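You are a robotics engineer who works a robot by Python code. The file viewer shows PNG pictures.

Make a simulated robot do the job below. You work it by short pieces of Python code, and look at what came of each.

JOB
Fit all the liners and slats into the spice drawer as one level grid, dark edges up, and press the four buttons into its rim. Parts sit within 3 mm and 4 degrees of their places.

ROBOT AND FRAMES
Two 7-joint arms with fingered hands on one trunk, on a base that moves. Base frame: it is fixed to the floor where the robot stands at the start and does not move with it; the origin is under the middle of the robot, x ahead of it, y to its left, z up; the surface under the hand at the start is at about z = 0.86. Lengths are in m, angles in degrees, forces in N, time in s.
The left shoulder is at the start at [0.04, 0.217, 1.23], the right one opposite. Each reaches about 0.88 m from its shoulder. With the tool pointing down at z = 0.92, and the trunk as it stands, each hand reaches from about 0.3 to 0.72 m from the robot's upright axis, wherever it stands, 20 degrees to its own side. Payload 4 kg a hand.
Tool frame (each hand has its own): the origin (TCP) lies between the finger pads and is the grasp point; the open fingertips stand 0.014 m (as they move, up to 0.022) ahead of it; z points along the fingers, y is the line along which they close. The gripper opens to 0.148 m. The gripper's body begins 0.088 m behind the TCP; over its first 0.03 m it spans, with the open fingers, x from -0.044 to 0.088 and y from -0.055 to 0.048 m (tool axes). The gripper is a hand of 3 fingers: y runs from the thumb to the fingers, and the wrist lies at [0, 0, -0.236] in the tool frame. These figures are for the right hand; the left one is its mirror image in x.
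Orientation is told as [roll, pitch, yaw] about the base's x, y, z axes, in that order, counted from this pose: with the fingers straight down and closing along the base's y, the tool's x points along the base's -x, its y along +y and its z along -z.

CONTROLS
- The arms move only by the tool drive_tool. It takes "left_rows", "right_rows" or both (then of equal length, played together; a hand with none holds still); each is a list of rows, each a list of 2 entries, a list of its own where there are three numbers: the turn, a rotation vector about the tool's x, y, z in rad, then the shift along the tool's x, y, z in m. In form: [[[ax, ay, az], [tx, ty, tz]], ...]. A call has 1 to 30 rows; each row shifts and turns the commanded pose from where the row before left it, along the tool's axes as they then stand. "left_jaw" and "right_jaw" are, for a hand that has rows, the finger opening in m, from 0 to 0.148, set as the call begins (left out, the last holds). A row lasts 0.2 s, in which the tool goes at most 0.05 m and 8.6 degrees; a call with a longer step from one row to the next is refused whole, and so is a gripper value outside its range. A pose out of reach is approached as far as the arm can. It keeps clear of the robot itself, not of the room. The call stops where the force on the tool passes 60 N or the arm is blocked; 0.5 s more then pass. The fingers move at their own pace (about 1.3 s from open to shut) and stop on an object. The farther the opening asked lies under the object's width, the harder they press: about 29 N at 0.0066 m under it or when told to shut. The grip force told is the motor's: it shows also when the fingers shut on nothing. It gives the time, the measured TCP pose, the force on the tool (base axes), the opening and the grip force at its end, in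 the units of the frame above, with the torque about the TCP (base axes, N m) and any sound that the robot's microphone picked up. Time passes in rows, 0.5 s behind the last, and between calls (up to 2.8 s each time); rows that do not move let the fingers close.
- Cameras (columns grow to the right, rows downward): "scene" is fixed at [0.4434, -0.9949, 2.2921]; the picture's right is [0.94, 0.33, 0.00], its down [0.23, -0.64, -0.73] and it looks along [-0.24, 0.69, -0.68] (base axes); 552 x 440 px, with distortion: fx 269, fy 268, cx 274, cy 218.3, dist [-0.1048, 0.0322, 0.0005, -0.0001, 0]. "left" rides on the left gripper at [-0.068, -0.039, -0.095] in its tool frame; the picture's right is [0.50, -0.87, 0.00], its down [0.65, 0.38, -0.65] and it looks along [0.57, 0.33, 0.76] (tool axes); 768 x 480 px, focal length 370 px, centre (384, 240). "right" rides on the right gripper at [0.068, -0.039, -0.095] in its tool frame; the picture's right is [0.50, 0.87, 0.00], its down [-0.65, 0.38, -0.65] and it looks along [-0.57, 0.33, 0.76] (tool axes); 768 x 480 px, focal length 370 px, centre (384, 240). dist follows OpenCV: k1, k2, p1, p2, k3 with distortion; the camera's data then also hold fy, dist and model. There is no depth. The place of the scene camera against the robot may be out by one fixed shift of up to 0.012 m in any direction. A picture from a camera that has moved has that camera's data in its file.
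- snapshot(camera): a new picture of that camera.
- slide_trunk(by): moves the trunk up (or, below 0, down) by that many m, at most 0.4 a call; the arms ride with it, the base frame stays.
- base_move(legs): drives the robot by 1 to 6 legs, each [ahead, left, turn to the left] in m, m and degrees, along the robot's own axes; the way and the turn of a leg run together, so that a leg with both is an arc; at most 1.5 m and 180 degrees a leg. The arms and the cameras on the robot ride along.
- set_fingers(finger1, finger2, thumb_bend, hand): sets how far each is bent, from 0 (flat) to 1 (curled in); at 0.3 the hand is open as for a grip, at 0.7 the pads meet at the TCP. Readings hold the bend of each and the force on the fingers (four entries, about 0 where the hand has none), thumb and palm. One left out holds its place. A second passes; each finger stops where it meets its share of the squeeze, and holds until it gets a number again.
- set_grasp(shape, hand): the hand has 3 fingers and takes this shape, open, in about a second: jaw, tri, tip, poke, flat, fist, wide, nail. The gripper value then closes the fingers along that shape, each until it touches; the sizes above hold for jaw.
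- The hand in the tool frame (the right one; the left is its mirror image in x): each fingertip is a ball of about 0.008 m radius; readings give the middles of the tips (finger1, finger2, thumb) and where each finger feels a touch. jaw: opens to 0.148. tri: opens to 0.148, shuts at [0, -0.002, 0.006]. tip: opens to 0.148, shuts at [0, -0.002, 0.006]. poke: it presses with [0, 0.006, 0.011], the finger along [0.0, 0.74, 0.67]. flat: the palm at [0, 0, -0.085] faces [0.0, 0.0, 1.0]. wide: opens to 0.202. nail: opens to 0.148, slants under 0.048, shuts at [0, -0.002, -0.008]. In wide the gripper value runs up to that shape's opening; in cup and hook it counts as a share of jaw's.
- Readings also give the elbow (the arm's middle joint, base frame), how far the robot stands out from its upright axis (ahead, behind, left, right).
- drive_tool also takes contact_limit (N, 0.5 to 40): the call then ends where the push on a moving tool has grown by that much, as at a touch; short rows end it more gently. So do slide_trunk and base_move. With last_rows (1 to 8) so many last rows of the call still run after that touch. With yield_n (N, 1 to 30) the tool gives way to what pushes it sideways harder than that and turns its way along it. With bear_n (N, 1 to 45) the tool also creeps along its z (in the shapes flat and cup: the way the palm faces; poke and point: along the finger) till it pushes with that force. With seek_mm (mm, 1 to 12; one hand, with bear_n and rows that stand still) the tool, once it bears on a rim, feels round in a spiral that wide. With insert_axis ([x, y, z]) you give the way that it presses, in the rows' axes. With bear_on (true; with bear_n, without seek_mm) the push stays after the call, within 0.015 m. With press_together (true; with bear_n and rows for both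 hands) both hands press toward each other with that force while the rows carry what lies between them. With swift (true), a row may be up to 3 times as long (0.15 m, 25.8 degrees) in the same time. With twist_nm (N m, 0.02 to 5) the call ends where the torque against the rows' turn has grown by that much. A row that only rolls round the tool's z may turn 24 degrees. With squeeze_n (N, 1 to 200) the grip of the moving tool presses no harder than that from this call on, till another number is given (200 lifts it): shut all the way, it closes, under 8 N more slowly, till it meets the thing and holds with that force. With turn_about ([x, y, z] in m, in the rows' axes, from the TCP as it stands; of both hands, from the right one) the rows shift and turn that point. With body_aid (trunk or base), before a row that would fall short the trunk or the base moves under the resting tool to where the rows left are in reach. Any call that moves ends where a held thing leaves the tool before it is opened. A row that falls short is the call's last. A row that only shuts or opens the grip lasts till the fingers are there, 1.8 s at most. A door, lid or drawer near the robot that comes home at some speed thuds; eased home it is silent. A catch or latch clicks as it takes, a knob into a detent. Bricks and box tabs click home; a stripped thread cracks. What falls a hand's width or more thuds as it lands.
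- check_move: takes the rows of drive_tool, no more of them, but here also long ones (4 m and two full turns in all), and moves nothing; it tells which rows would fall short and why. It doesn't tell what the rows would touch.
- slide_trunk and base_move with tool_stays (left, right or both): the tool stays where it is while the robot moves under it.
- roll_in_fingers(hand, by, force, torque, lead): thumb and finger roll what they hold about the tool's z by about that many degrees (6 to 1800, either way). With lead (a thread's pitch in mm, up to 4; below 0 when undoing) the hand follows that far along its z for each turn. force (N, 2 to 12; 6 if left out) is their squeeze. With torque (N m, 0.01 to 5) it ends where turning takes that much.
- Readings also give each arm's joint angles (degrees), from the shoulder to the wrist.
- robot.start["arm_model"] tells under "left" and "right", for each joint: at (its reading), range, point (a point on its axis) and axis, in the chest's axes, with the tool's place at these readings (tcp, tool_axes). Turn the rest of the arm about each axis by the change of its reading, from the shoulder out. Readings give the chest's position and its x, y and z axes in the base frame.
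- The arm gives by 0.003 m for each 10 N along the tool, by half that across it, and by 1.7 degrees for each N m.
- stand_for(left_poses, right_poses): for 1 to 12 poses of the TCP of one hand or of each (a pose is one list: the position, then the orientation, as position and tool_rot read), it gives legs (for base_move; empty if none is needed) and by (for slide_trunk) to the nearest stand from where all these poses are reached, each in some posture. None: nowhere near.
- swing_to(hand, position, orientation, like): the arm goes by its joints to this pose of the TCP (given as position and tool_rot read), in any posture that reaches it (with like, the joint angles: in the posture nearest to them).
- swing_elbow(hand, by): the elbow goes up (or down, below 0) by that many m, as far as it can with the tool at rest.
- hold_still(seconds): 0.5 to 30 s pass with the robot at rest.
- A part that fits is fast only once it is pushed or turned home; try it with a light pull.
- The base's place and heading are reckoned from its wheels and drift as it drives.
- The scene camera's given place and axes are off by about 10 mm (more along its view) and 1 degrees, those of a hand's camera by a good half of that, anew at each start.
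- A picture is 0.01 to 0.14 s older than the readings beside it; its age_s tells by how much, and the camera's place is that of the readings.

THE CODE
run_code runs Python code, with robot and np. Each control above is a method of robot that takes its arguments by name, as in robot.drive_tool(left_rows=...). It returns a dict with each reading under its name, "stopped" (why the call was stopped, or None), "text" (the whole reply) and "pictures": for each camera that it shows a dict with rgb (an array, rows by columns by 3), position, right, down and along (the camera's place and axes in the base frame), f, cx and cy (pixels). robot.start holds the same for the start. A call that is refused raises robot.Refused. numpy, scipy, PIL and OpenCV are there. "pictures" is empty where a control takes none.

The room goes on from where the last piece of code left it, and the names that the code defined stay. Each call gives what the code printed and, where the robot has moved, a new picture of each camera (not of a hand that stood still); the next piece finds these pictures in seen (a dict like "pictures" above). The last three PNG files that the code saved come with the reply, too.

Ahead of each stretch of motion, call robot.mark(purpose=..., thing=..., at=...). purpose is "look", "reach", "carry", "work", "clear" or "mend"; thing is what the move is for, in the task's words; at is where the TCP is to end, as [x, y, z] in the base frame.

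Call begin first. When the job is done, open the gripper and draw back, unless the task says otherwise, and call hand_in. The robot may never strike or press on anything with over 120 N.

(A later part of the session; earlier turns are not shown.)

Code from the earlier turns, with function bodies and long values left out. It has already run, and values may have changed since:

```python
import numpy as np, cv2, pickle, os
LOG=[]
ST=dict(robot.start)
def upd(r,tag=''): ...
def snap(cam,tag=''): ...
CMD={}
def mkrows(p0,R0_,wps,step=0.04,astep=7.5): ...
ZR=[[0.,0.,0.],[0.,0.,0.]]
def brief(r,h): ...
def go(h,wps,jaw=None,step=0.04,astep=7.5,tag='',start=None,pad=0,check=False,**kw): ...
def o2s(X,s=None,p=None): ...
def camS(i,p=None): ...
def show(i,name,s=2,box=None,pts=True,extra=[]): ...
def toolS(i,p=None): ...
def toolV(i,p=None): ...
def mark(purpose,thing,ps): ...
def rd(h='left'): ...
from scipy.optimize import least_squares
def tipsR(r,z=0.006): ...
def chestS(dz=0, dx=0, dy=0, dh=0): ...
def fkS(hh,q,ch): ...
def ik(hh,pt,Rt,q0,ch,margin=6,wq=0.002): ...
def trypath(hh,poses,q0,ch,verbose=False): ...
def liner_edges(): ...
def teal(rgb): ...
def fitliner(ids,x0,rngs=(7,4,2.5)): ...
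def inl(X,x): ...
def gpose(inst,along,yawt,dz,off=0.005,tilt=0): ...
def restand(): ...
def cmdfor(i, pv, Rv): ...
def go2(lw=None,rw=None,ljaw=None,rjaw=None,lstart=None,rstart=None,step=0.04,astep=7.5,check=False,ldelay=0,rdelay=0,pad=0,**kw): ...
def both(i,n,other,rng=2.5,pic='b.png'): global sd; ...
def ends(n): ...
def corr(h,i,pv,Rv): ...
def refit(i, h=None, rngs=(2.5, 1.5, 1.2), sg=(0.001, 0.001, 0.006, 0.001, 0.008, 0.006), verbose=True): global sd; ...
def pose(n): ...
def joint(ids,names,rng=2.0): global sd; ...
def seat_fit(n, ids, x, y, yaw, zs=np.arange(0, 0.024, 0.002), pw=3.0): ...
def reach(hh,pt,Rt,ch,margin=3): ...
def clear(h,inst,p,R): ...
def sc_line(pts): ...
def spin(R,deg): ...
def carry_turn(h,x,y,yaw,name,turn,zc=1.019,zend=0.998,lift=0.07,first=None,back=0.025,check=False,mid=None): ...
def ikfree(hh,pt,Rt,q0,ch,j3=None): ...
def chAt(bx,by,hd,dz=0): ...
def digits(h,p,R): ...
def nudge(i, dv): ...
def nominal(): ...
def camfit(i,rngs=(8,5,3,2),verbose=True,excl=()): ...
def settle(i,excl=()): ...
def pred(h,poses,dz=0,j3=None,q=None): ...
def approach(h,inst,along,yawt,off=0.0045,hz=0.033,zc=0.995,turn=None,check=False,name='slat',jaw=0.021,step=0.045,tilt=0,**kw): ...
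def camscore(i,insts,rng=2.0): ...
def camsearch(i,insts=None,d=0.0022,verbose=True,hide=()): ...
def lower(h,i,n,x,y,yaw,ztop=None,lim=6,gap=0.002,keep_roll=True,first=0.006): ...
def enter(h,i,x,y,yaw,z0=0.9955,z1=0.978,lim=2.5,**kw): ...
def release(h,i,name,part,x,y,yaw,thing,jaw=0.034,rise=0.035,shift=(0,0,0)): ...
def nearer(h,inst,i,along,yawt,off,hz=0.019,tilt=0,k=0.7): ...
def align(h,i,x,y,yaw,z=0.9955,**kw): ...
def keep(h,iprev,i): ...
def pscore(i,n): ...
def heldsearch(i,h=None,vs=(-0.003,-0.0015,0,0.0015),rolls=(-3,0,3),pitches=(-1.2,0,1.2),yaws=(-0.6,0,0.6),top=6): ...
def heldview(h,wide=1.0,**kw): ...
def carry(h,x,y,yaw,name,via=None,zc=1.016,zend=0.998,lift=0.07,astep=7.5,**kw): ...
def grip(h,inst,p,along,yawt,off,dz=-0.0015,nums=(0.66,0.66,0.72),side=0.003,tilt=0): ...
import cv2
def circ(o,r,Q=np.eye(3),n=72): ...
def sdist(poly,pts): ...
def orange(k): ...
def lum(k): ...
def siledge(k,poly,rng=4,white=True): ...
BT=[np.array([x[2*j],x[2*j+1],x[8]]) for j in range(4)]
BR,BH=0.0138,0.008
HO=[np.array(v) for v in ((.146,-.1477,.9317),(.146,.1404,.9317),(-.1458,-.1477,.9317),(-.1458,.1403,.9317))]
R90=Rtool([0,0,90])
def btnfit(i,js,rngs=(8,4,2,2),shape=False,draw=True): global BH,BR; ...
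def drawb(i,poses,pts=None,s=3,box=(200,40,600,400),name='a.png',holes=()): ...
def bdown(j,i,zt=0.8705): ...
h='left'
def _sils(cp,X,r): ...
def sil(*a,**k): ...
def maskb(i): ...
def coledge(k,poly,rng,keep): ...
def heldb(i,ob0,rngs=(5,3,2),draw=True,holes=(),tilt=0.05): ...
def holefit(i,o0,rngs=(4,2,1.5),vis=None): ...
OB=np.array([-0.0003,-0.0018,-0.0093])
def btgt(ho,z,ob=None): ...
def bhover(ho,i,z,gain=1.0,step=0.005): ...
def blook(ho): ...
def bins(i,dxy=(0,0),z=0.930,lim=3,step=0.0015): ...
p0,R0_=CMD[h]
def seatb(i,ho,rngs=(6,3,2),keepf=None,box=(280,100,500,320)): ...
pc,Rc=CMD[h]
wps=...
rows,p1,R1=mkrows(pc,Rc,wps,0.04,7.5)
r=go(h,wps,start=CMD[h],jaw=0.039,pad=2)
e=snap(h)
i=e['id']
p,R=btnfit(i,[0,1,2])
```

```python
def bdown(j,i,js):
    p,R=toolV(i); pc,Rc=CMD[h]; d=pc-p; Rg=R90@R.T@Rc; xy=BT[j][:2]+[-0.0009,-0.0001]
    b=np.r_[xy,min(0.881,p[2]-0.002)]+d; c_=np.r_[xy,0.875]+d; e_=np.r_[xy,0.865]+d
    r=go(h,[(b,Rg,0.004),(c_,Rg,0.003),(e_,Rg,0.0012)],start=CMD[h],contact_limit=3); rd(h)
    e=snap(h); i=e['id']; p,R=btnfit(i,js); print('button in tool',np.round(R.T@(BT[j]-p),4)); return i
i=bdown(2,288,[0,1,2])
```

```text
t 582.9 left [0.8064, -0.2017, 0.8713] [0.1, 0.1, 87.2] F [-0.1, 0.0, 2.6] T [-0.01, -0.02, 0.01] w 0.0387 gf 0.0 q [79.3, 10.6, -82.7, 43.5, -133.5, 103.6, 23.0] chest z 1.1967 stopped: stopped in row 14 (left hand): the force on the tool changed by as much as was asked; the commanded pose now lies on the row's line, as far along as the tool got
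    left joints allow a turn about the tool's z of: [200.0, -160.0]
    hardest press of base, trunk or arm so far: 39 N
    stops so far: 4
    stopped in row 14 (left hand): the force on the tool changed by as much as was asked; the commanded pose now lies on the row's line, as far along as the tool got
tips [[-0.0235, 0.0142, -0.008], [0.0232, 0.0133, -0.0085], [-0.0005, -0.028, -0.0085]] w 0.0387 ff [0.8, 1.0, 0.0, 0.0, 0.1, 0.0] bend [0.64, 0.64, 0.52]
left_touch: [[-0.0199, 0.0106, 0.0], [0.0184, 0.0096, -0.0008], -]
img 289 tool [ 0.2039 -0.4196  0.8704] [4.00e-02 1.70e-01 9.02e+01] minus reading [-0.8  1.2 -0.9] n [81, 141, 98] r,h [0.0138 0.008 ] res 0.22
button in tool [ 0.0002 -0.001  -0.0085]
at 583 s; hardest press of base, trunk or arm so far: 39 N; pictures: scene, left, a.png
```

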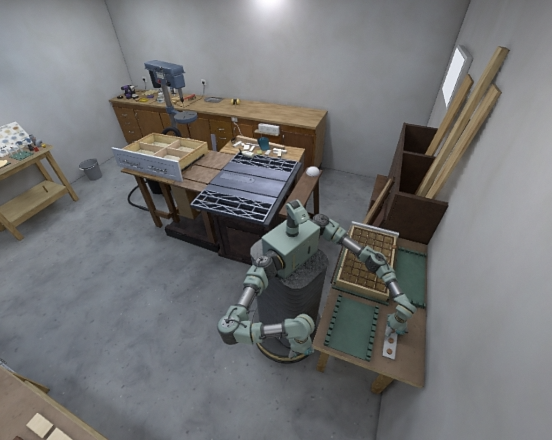

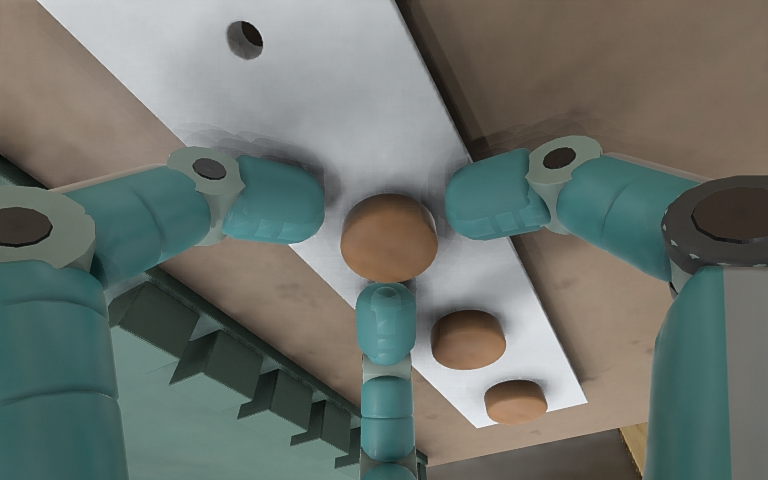

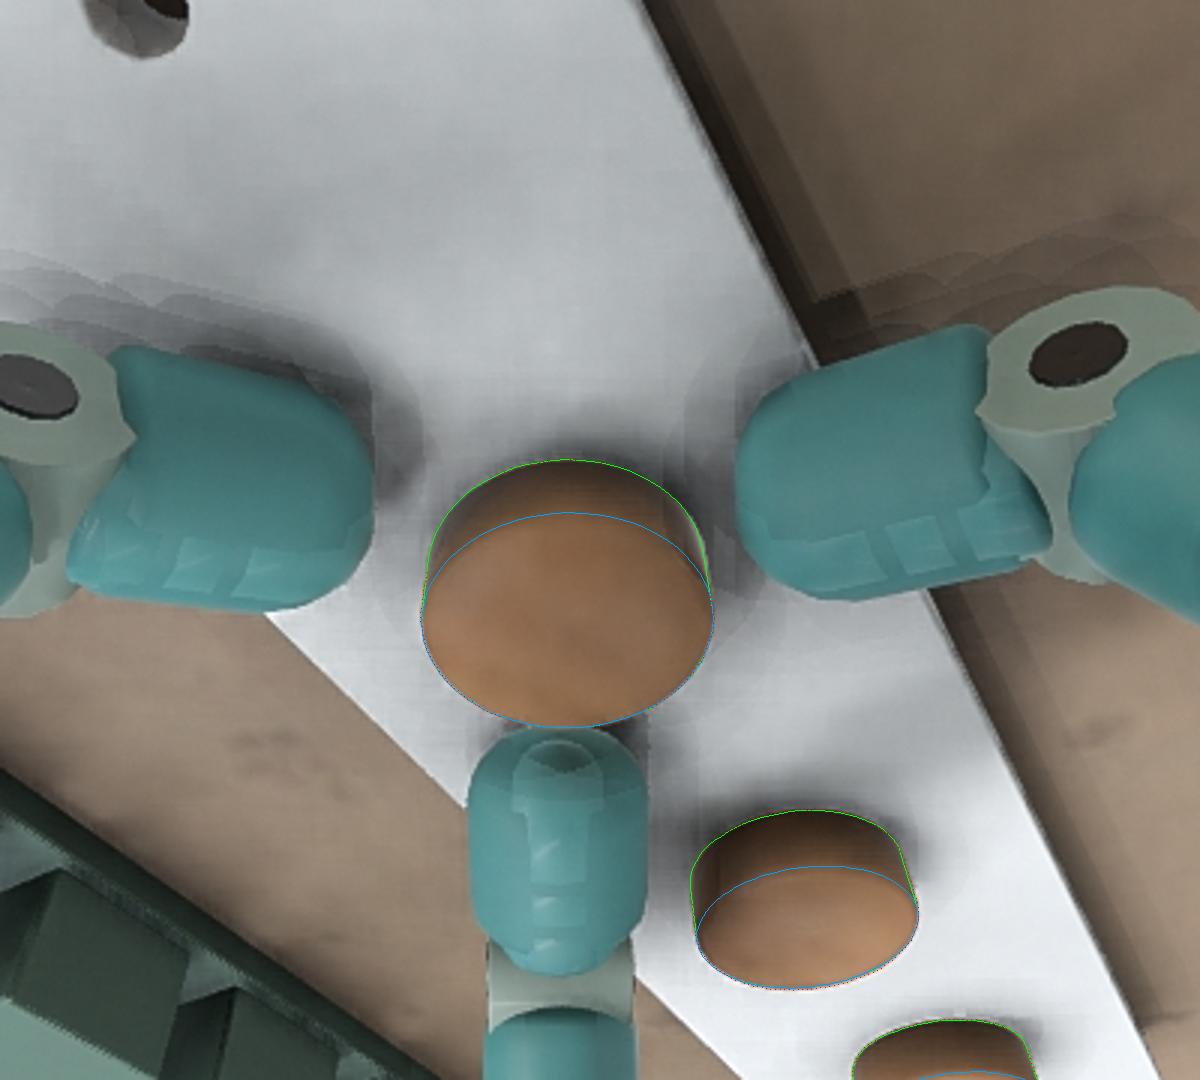

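```python
def bgrip(j,js):
    r=robot.drive_tool(left_rows=[ZR]*6,left_jaw=0.0,squeeze_n=5,bear_n=3); upd(r); brief(r,h); rd(h)
    e=snap(h); i=e['id']
    if js: p,R=btnfit(i,js); print('button in tool',np.round(R.T@(BT[j]-p),4))
    heldb(i,OB); CMD[h]=toolV(i); return i
i=bgrip(2,[0,1])
pc,Rc=CMD[h]; tgt=btgt(HO[3],0.963)
wps=[(pc+[0,0,0.024],Rc,0.008),(np.array([0.2,-0.412,0.93]),R90,0.02),(np.array([0.185,-0.38,0.962]),R90,0.03),(np.array([0.14,-0.30,0.977]),R90,0.04),(np.array([-0.12,0.09,0.975]),R90,0.045),(tgt+[0.006,-0.012,0.003],R90,0.025),(tgt,R90,0.012)]
go(h,wps,start=CMD[h],check=True,pad=2)
pred(h,[(w[0],w[1]) for w in wps],0)
```

```text
t 585.2 left [0.8062, -0.2011, 0.8689] [0.1, 0.0, 87.1] F [1.4, -1.9, 3.2] T [-0.01, 0.0, 0.0] w 0.0246 gf 5.1 q [79.2, 10.9, -82.7, 44.0, -133.5, 103.5, 23.3] chest z 1.1967 stopped: None
    left joints allow a turn about the tool's z of: [200.0, -160.0]
    hardest press of base, trunk or arm so far: 39 N
    stops so far: 4
tips [[-0.0164, 0.0092, -0.0091], [0.0182, 0.0093, -0.0097], [0.0004, -0.0207, -0.0083]] w 0.0246 ff [3.1, 5.1, 0.0, 0.1, 5.1, 0.0] bend [0.7, 0.7, 0.56]
left_touch: [[-0.0105, 0.0062, -0.0078], [0.0138, 0.0074, -0.0047], [0.001, -0.0155, -0.007]]
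img 290 tool [ 0.2037 -0.4193  0.8695] [-0.14  0.29 90.26] minus reading [-0.8  0.8  0.6] n [81, 141] r,h [0.0138 0.008 ] res 0.21
button in tool [ 0.0005 -0.0013 -0.0095]
held button top [ 1.1  -0.81 -8.94] tilt [ 0.5 -0.5] sd [0.17 0.12 0.25] [0.6 0.6] n 189 res 0.23
27 every row is in reach
left fingertips at the last pose, as now bent (base frame): [[0.48, 0.395, 0.975], [0.477, 0.362, 0.975], [0.509, 0.377, 0.974]]
[ 0.204 -0.419  0.893] [  81.2   11.1  -82.7   44.2 -133.4  105.7   22.3] 0.0 elbow [ 0.022 -0.206  1.146]
[ 0.2   -0.412  0.93 ] [  84.3   13.6  -82.7   49.3 -133.9  110.7   22.2] 0.0 elbow [ 0.028 -0.192  1.166]
[ 0.185 -0.38   0.962] [  86.7   21.4  -82.7   63.2 -133.7  115.2   26. ] 0.0 elbow [ 0.037 -0.143  1.181]
[ 0.14  -0.3    0.977] [  87.3   37.2  -82.7   88.6 -131.8  117.5   34.4] 0.0 elbow [ 0.034 -0.042  1.187]
[-0.12   0.09   0.975] [  81.8  120.   -82.7  140.9 -120.4  105.1   10.7] 0.0 elbow [-0.341  0.261  1.224]
[-0.142  0.128  0.966] [  70.6  128.2  -82.7  138.1 -114.6   90.3    6.4] 0.0 elbow [-0.384  0.25   1.269]
[-0.148  0.14   0.963] [  64.7  130.5  -82.7  136.9 -111.4   82.7    6. ] 0.0 elbow [-0.389  0.244  1.293]
at 585 s; hardest press of base, trunk or arm so far: 39 N; pictures: scene, left, a.png
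```

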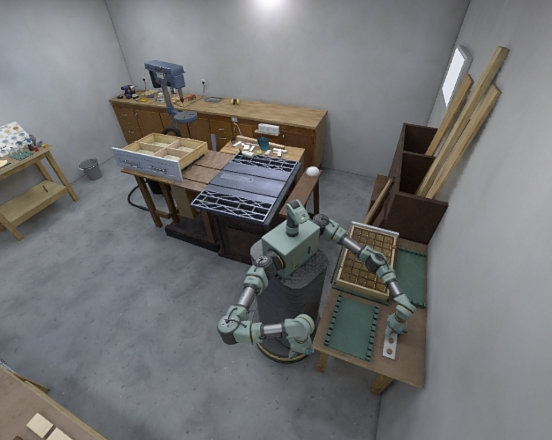

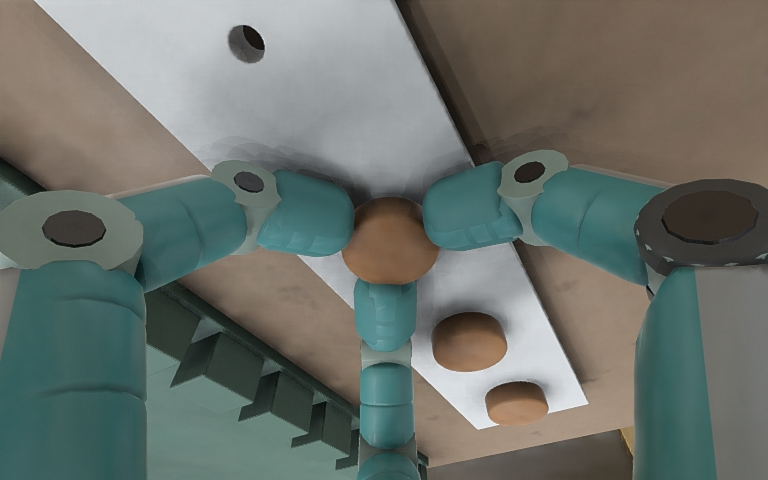

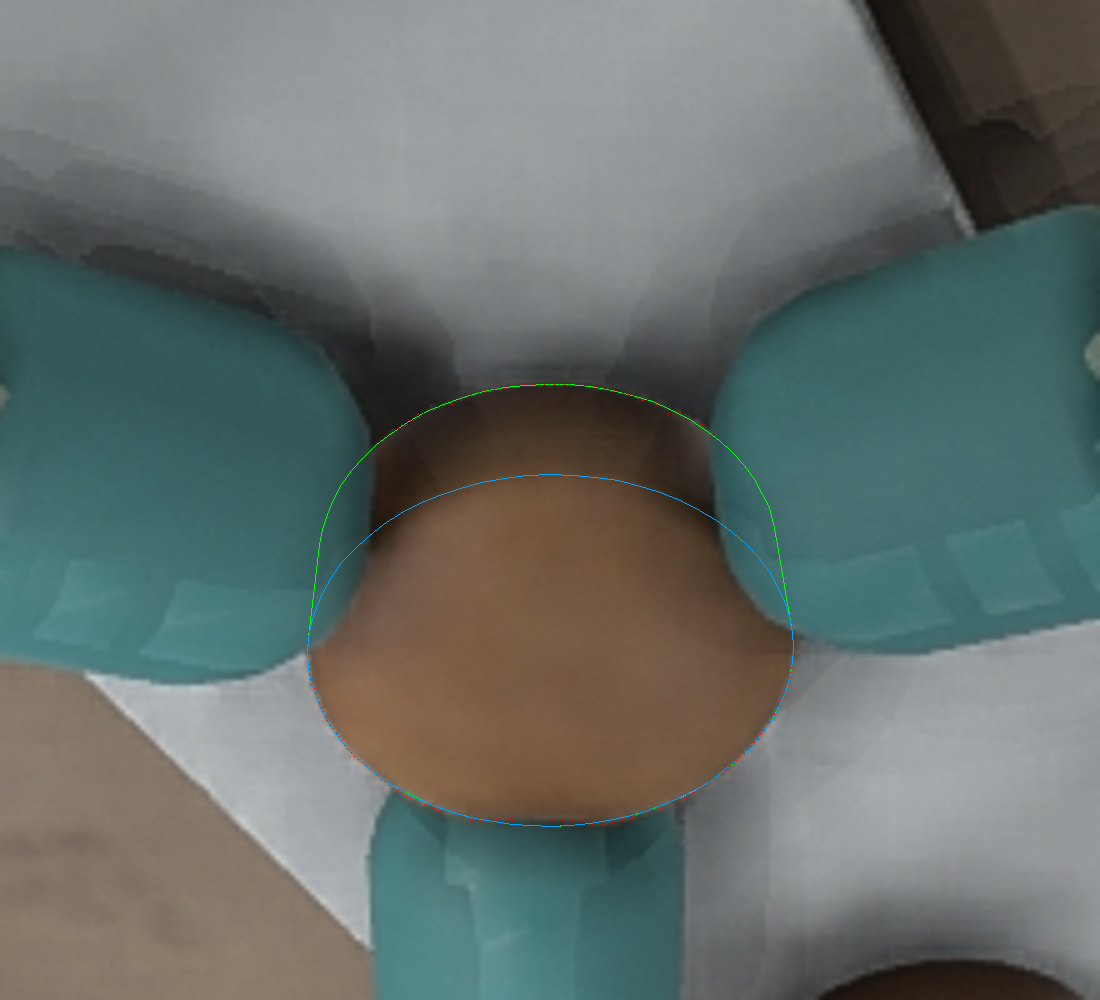

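```python
mark('carry','button',HO[3])
r=go(h,wps,start=CMD[h],pad=2); rd(h); print('elbow',o2s(np.array(ST['left_elbow'])))
e=snap(h); i=e['id']; maskb(i); p,R=camsearch(i)
ho=holefit(i,HO[3]); ob,Qb=heldb(i,OB,holes=[ho]); show(i,'b.png',2)
```

```text
t 591.8 left [0.4874, 0.379, 0.9653] [0.4, -0.3, 86.7] F [-0.4, -0.4, -0.5] T [-0.02, -0.01, -0.01] w 0.0242 gf 5.6 q [80.2, 128.9, -86.9, 136.5, -119.7, 99.5, -0.5] chest z 1.2001 stopped: None
    left joints allow a turn about the tool's z of: [180.0, -210.0]
    hardest press of base, trunk or arm so far: 39 N
    stops so far: 4
tips [[-0.0164, 0.0092, -0.0091], [0.0166, 0.0091, -0.0086], [0.0004, -0.0207, -0.0083]] w 0.0242 ff [2.7, 3.3, 0.0, 0.0, 4.1, 0.0] bend [0.7, 0.69, 0.56]
left_touch: [[-0.0102, 0.0047, -0.0085], [0.0132, 0.0059, -0.0088], [0.0007, -0.0162, -0.0088]]
elbow [-0.39826361  0.25473711  1.2416    ]
scores [740, 738, 734, 734, 645, 573, 487, 220, 206, 50]
n 1048 median |r| 0.409 {291: (1048, 0.41)}
img 291 tool(vision) [-0.1431  0.1434  0.9659] [ 0.15 -0.21 89.71] minus reading [0.7 0.6 0.6] [-0.25  0.09  0.05]
hole [-0.1461  0.14    0.0049] n 72 res 0.08
held button top [ 1.07 -1.39 -9.12] tilt [ 0.6 -1.4] sd [0.17 0.11 0.25] [0.6 0.6] n 190 res 0.24
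at 592 s; hardest press of base, trunk or arm so far: 39 N; pictures: scene, left, a.png, b.png
```

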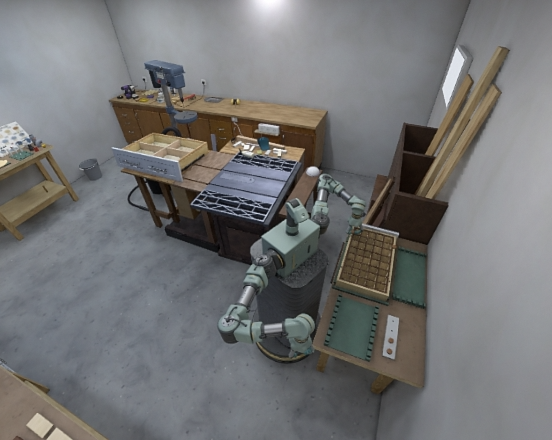

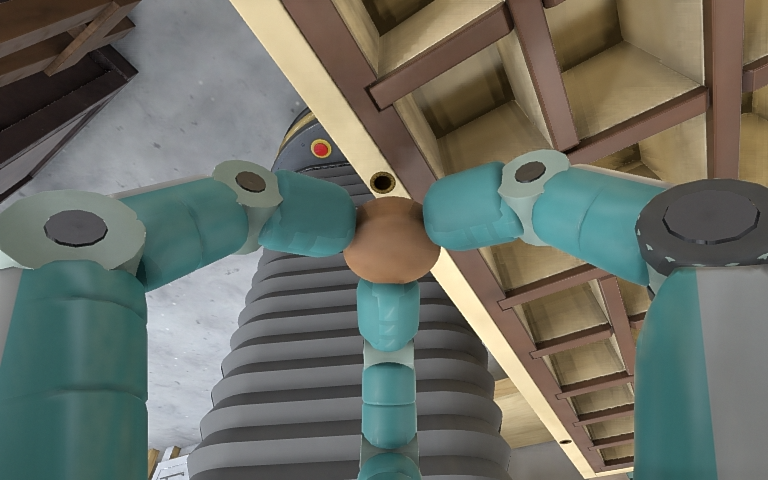

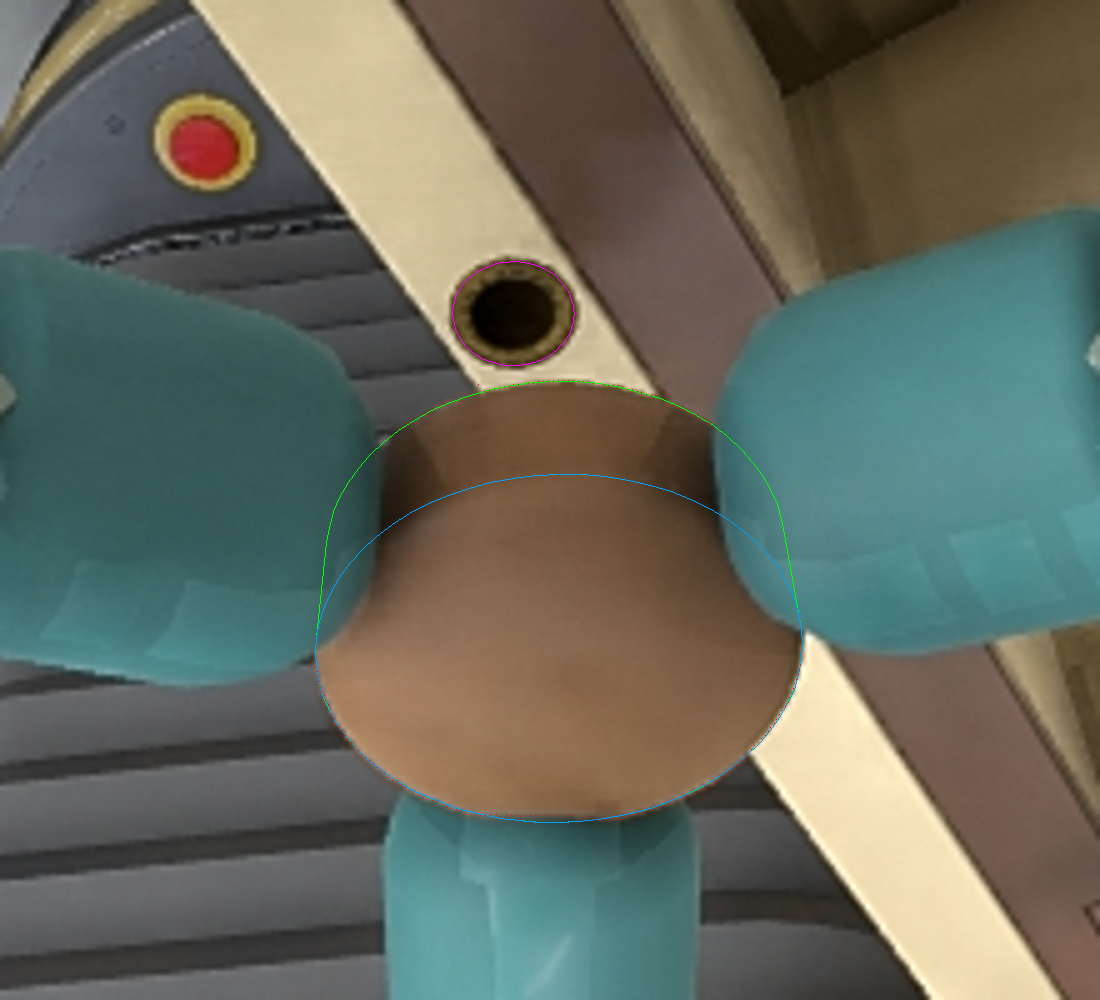

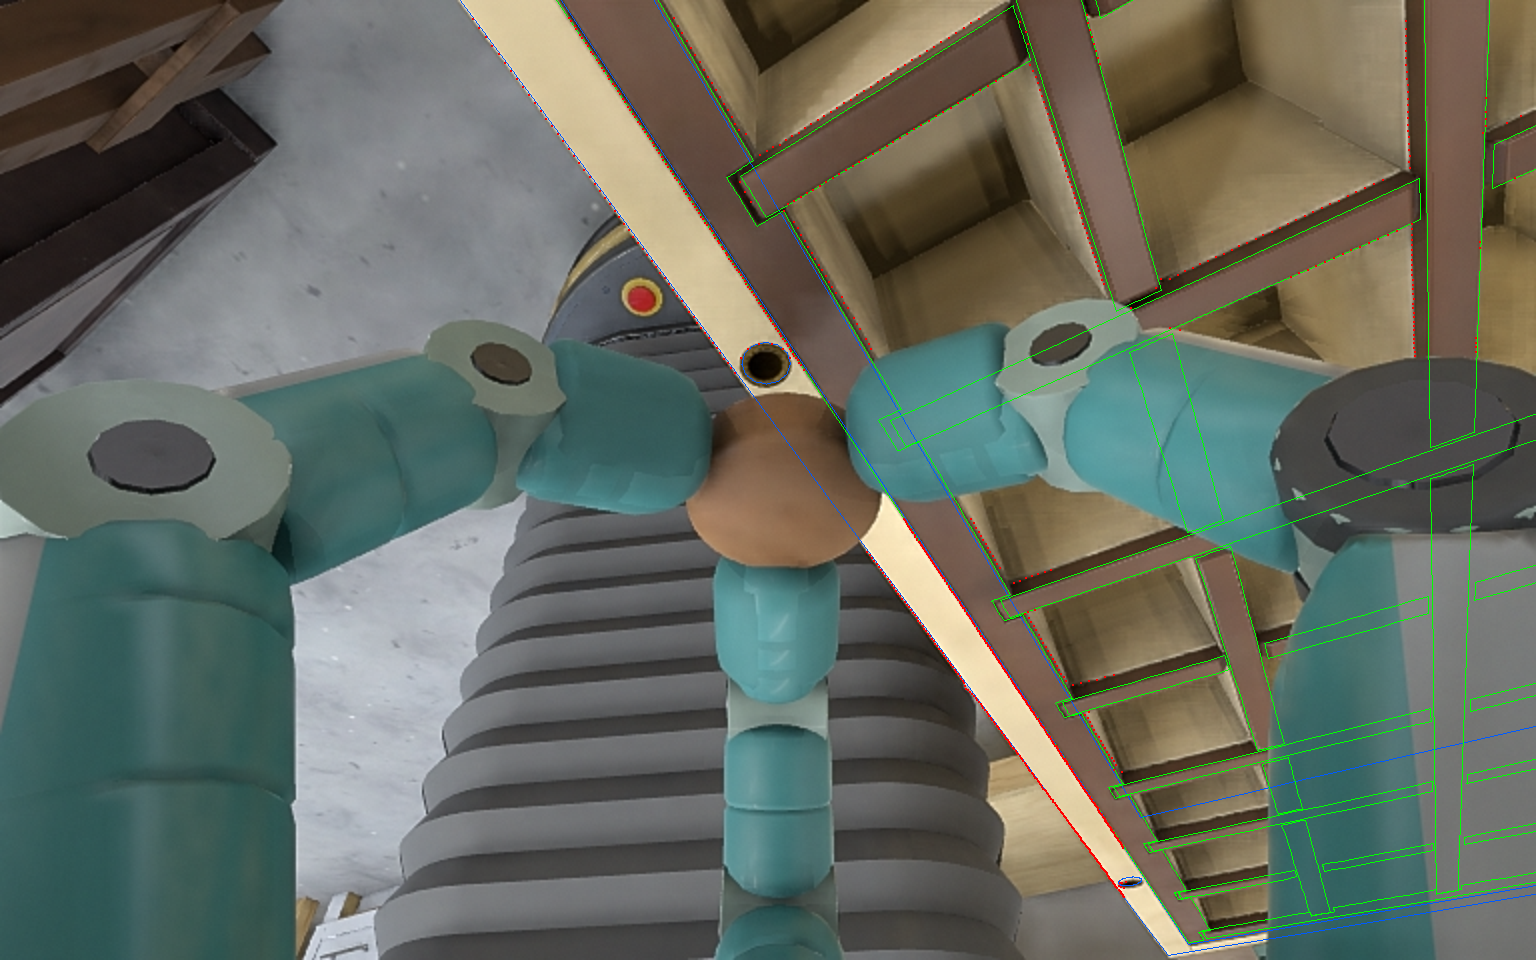

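```python
HO[3]=ho; OB=ob+[-0.0002,-0.0003,-0.0005]
i=bhover(HO[3],291,0.949,gain=0.8,step=0.006)
```

```text
t 593.0 left [0.4853, 0.3747, 0.9479] [0.3, 0.2, 86.8] F [-0.5, 0.3, 1.1] T [0.0, 0.02, -0.01] w 0.0246 gf 5.8 q [81.0, 129.2, -89.6, 137.2, -120.5, 97.8, 0.7] chest z 1.1945 stopped: None
    left joints allow a turn about the tool's z of: [180.0, -210.0]
    hardest press of base, trunk or arm so far: 39 N
    stops so far: 4
tips [[-0.0164, 0.0092, -0.0091], [0.0166, 0.0091, -0.0086], [0.0004, -0.0207, -0.0083]] w 0.0246 ff [2.3, 3.2, 0.1, 0.0, 4.6, 0.0] bend [0.7, 0.7, 0.56]
left_touch: [[-0.0108, 0.005, -0.0094], [0.0126, 0.006, -0.0085], [0.0007, -0.0148, -0.0093]]
held button top [ 0.84 -1.39 -9.18] tilt [ 0.2 -1.2] sd [0.17 0.12 0.25] [0.6 0.6] n 190 res 0.27
img 292 tool [-0.1462  0.1399  0.9493] [-0.    0.29 89.75] button top [-0.1445  0.1393  0.959 ] off hole mm [ 1.6 -0.7] tip off [ 1.68 -0.4 ]
at 593 s; hardest press of base, trunk or arm so far: 39 N; pictures: scene, left, a.png
```

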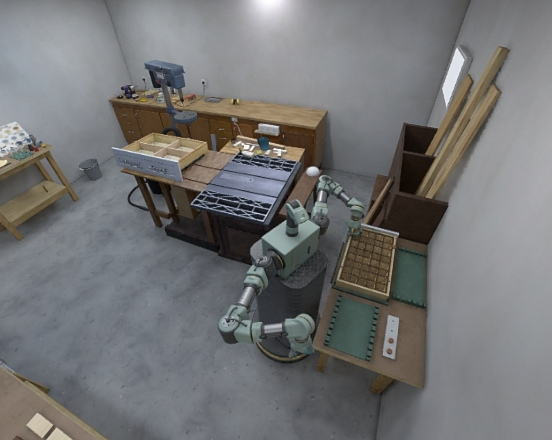

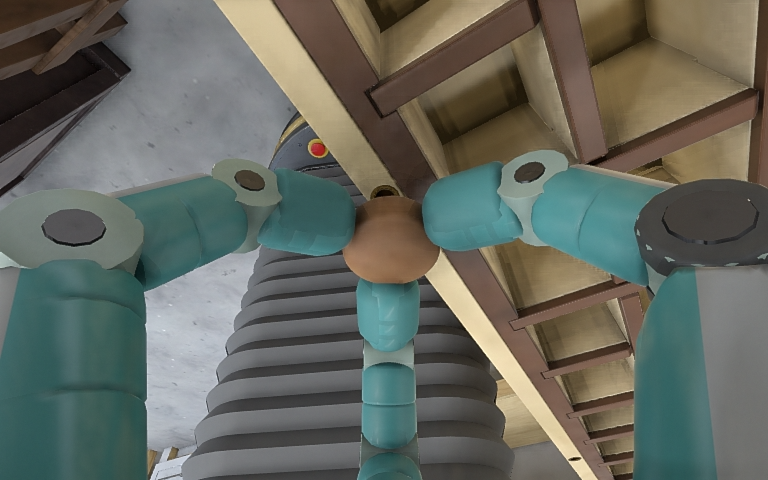

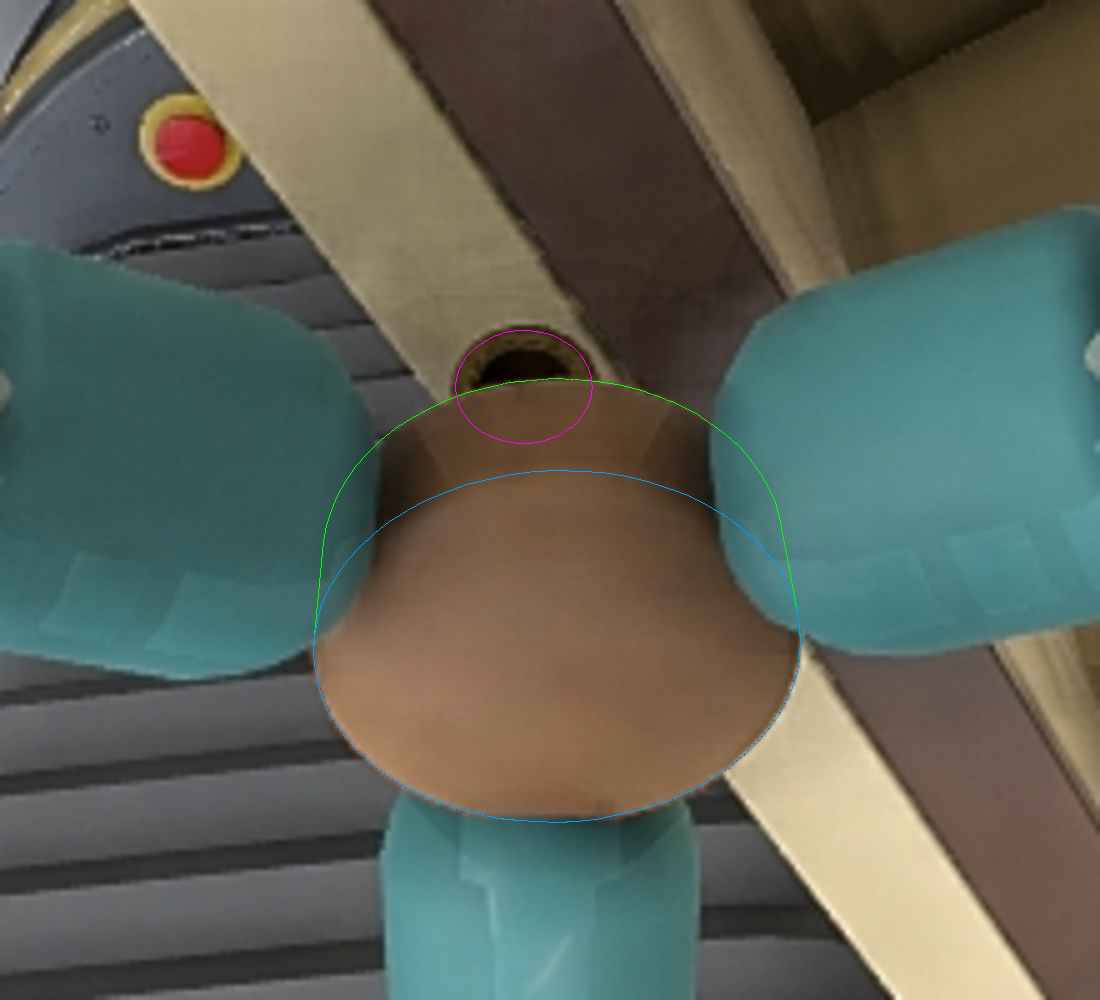

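```python
r=bins(292,(-0.0016,0.0005)); i=blook(HO[3])
```

```text
t 596.3 left [0.4819, 0.3762, 0.9319] [0.2, 0.2, 86.8] F [1.0, -1.4, 0.4] T [0.0, 0.03, -0.02] w 0.0243 gf 5.4 q [81.6, 129.0, -93.9, 136.8, -122.2, 94.6, 2.0] chest z 1.1944 stopped: stopped in row 13 (left hand): the force on the tool changed by as much as was asked; the commanded pose now lies on the row's line, as far along as the tool got
    left joints allow a turn about the tool's z of: [190.0, -210.0]
    hardest press of base, trunk or arm so far: 39 N
    stops so far: 4
    stopped in row 13 (left hand): the force on the tool changed by as much as was asked; the commanded pose now lies on the row's line, as far along as the tool got
tips [[-0.0169, 0.0077, -0.0087], [0.017, 0.0093, -0.0091], [-0.0001, -0.0199, -0.0089]] w 0.0243 ff [2.0, 4.1, 0.1, 0.0, 4.6, 0.0] bend [0.7, 0.7, 0.56]
left_touch: [[-0.0113, 0.0048, -0.0095], [0.0126, 0.0061, -0.0072], [0.001, -0.0164, -0.0081]]
held button top [ 0.65 -1.74 -9.33] tilt [-0. -1.] sd [0.17 0.11 0.24] [0.6 0.6] n 175 res 0.24
img 293 tool [-0.1475  0.1416  0.9319] [5.000e-02 3.600e-01 8.969e+01] button top [-0.1455  0.1412  0.9417] off hole mm [0.63 1.18] tip off [0.61 1.4 ]
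at 596 s; hardest press of base, trunk or arm so far: 39 N; pictures: scene, left, a.png
```

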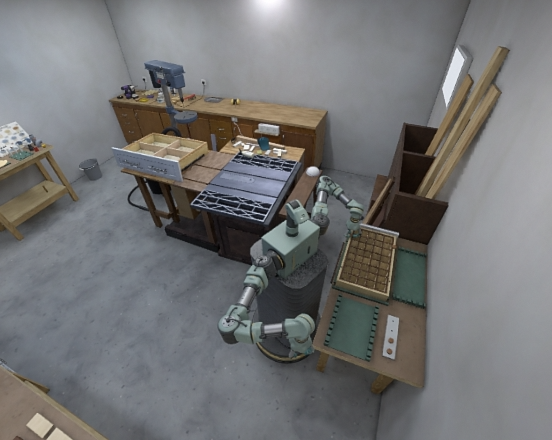

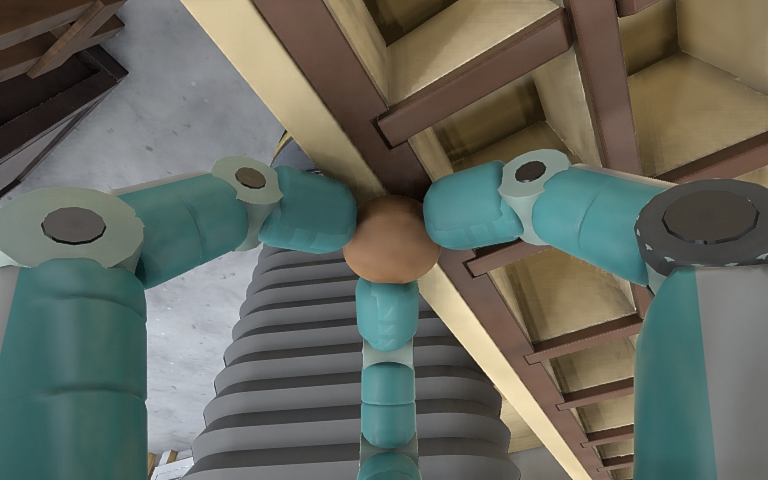

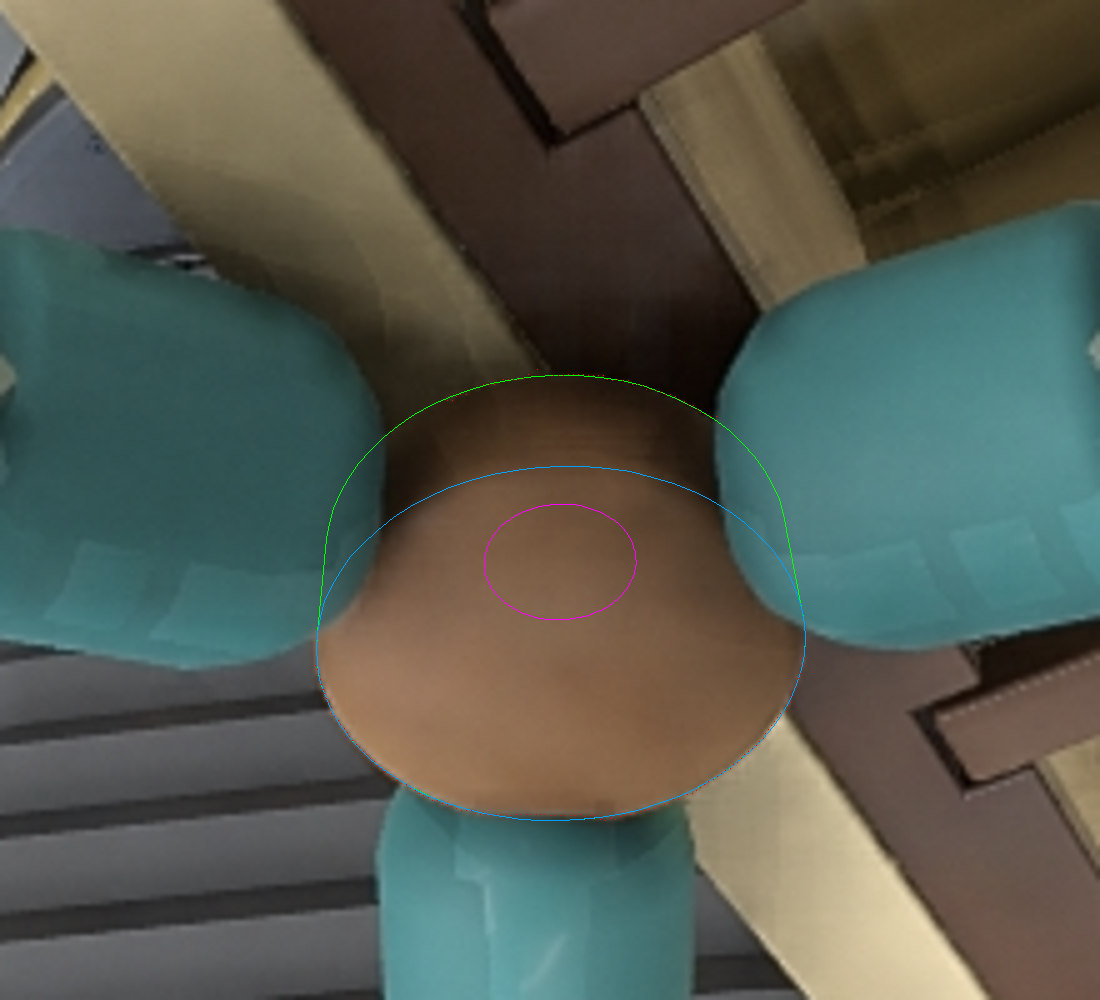

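```python
def bpress(ho,i,dxy=(0,0)):
    mark('work','button',ho+[0,0,0.008])
    CMD[h]=toolV(i); pc,Rc=CMD[h]; up=np.r_[ho[:2]+[-0.0012,0]+np.array(dxy),0.9485]
    rows,p1,R1=mkrows(pc,Rc,[(up,Rc,0.009)],0.04,7.5)
    r=robot.drive_tool(left_rows=[ZR]+rows,left_jaw=0.036); upd(r); CMD[h]=(p1,R1); brief(r,h)
    e=snap(h); k=e['id']; z=toolS(k)[0][2]; print('z',z,'F',r['left_force'],'ff',r['left_finger forces'])
    if z<0.945 or r['stopped']: return k
    pc,Rc=CMD[h]
    rows,p1,R1=mkrows(pc,Rc,[(pc+[0,0,-0.001],Rc,0.0005),(pc+[0,0,-0.023],Rc,0.002)],0.04,7.5)
    r=robot.drive_tool(left_rows=rows,left_jaw=0.0,squeeze_n=29,contact_limit=25); upd(r); CMD[h]=(p1,R1); brief(r,h); rd(h)
    maskb(k); camsearch(k,verbose=False); seatb(k,ho); import shutil; shutil.copy('a.png','b.png')
    e=snap(h); i=e['id']; maskb(i); p,R=camsearch(i,verbose=False); print('tool',np.round(p,4))
    drawb(i,[(ho+[0,0,0.008],np.eye(3))],s=5,box=(280,100,500,320)); return i
i=bpress(HO[3],293)
```

```text
t 598.2 left [0.4841, 0.375, 0.9484] [0.2, 0.1, 86.8] F [0.0, -0.1, -0.5] T [0.0, 0.01, -0.02] w 0.0356 gf 0.1 q [80.3, 129.5, -89.6, 137.3, -120.2, 96.8, 1.0] chest z 1.1945 stopped: None
    left joints allow a turn about the tool's z of: [190.0, -210.0]
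    hardest press of base, trunk or arm so far: 39 N
    stops so far: 4
z 0.9484 F [0.0, -0.1, -0.5] ff [0.1, 0.0, 0.0, 0.0, 0.0, 0.1]
t 602.2 left [0.4841, 0.3745, 0.9433] [0.3, 0.2, 86.8] F [-0.3, -0.3, 3.8] T [-0.02, 0.01, 0.02] w 0.0002 gf 29.3 q [80.1, 129.0, -90.7, 137.2, -120.5, 95.6, 1.9] chest z 1.1943 stopped: stopped in row 11 (left hand): the force on the tool changed by as much as was asked; the commanded pose now lies on the row's line, as far along as the tool got
    left joints allow a turn about the tool's z of: [190.0, -210.0]
    heard: snap
    hardest press of base, trunk or arm so far: 39 N
    stops so far: 4
    stopped in row 11 (left hand): the force on the tool changed by as much as was asked; the commanded pose now lies on the row's line, as far along as the tool got
tips [[-0.0065, 0.0029, -0.009], [0.0048, 0.0031, -0.0079], [-0.0002, -0.0046, -0.0093]] w 0.0002 ff [0.0, 0.1, 0.0, 0.0, 0.0, 0.1] bend [0.75, 0.75, 0.65]
heard: snap
button off its seat mm [0.21 1.   1.68] n 272 res 0.24
tool [-0.1467  0.1391  0.9431]
at 602 s; hardest press of base, trunk or arm so far: 39 N; pictures: scene, left, b.png, a.png
```

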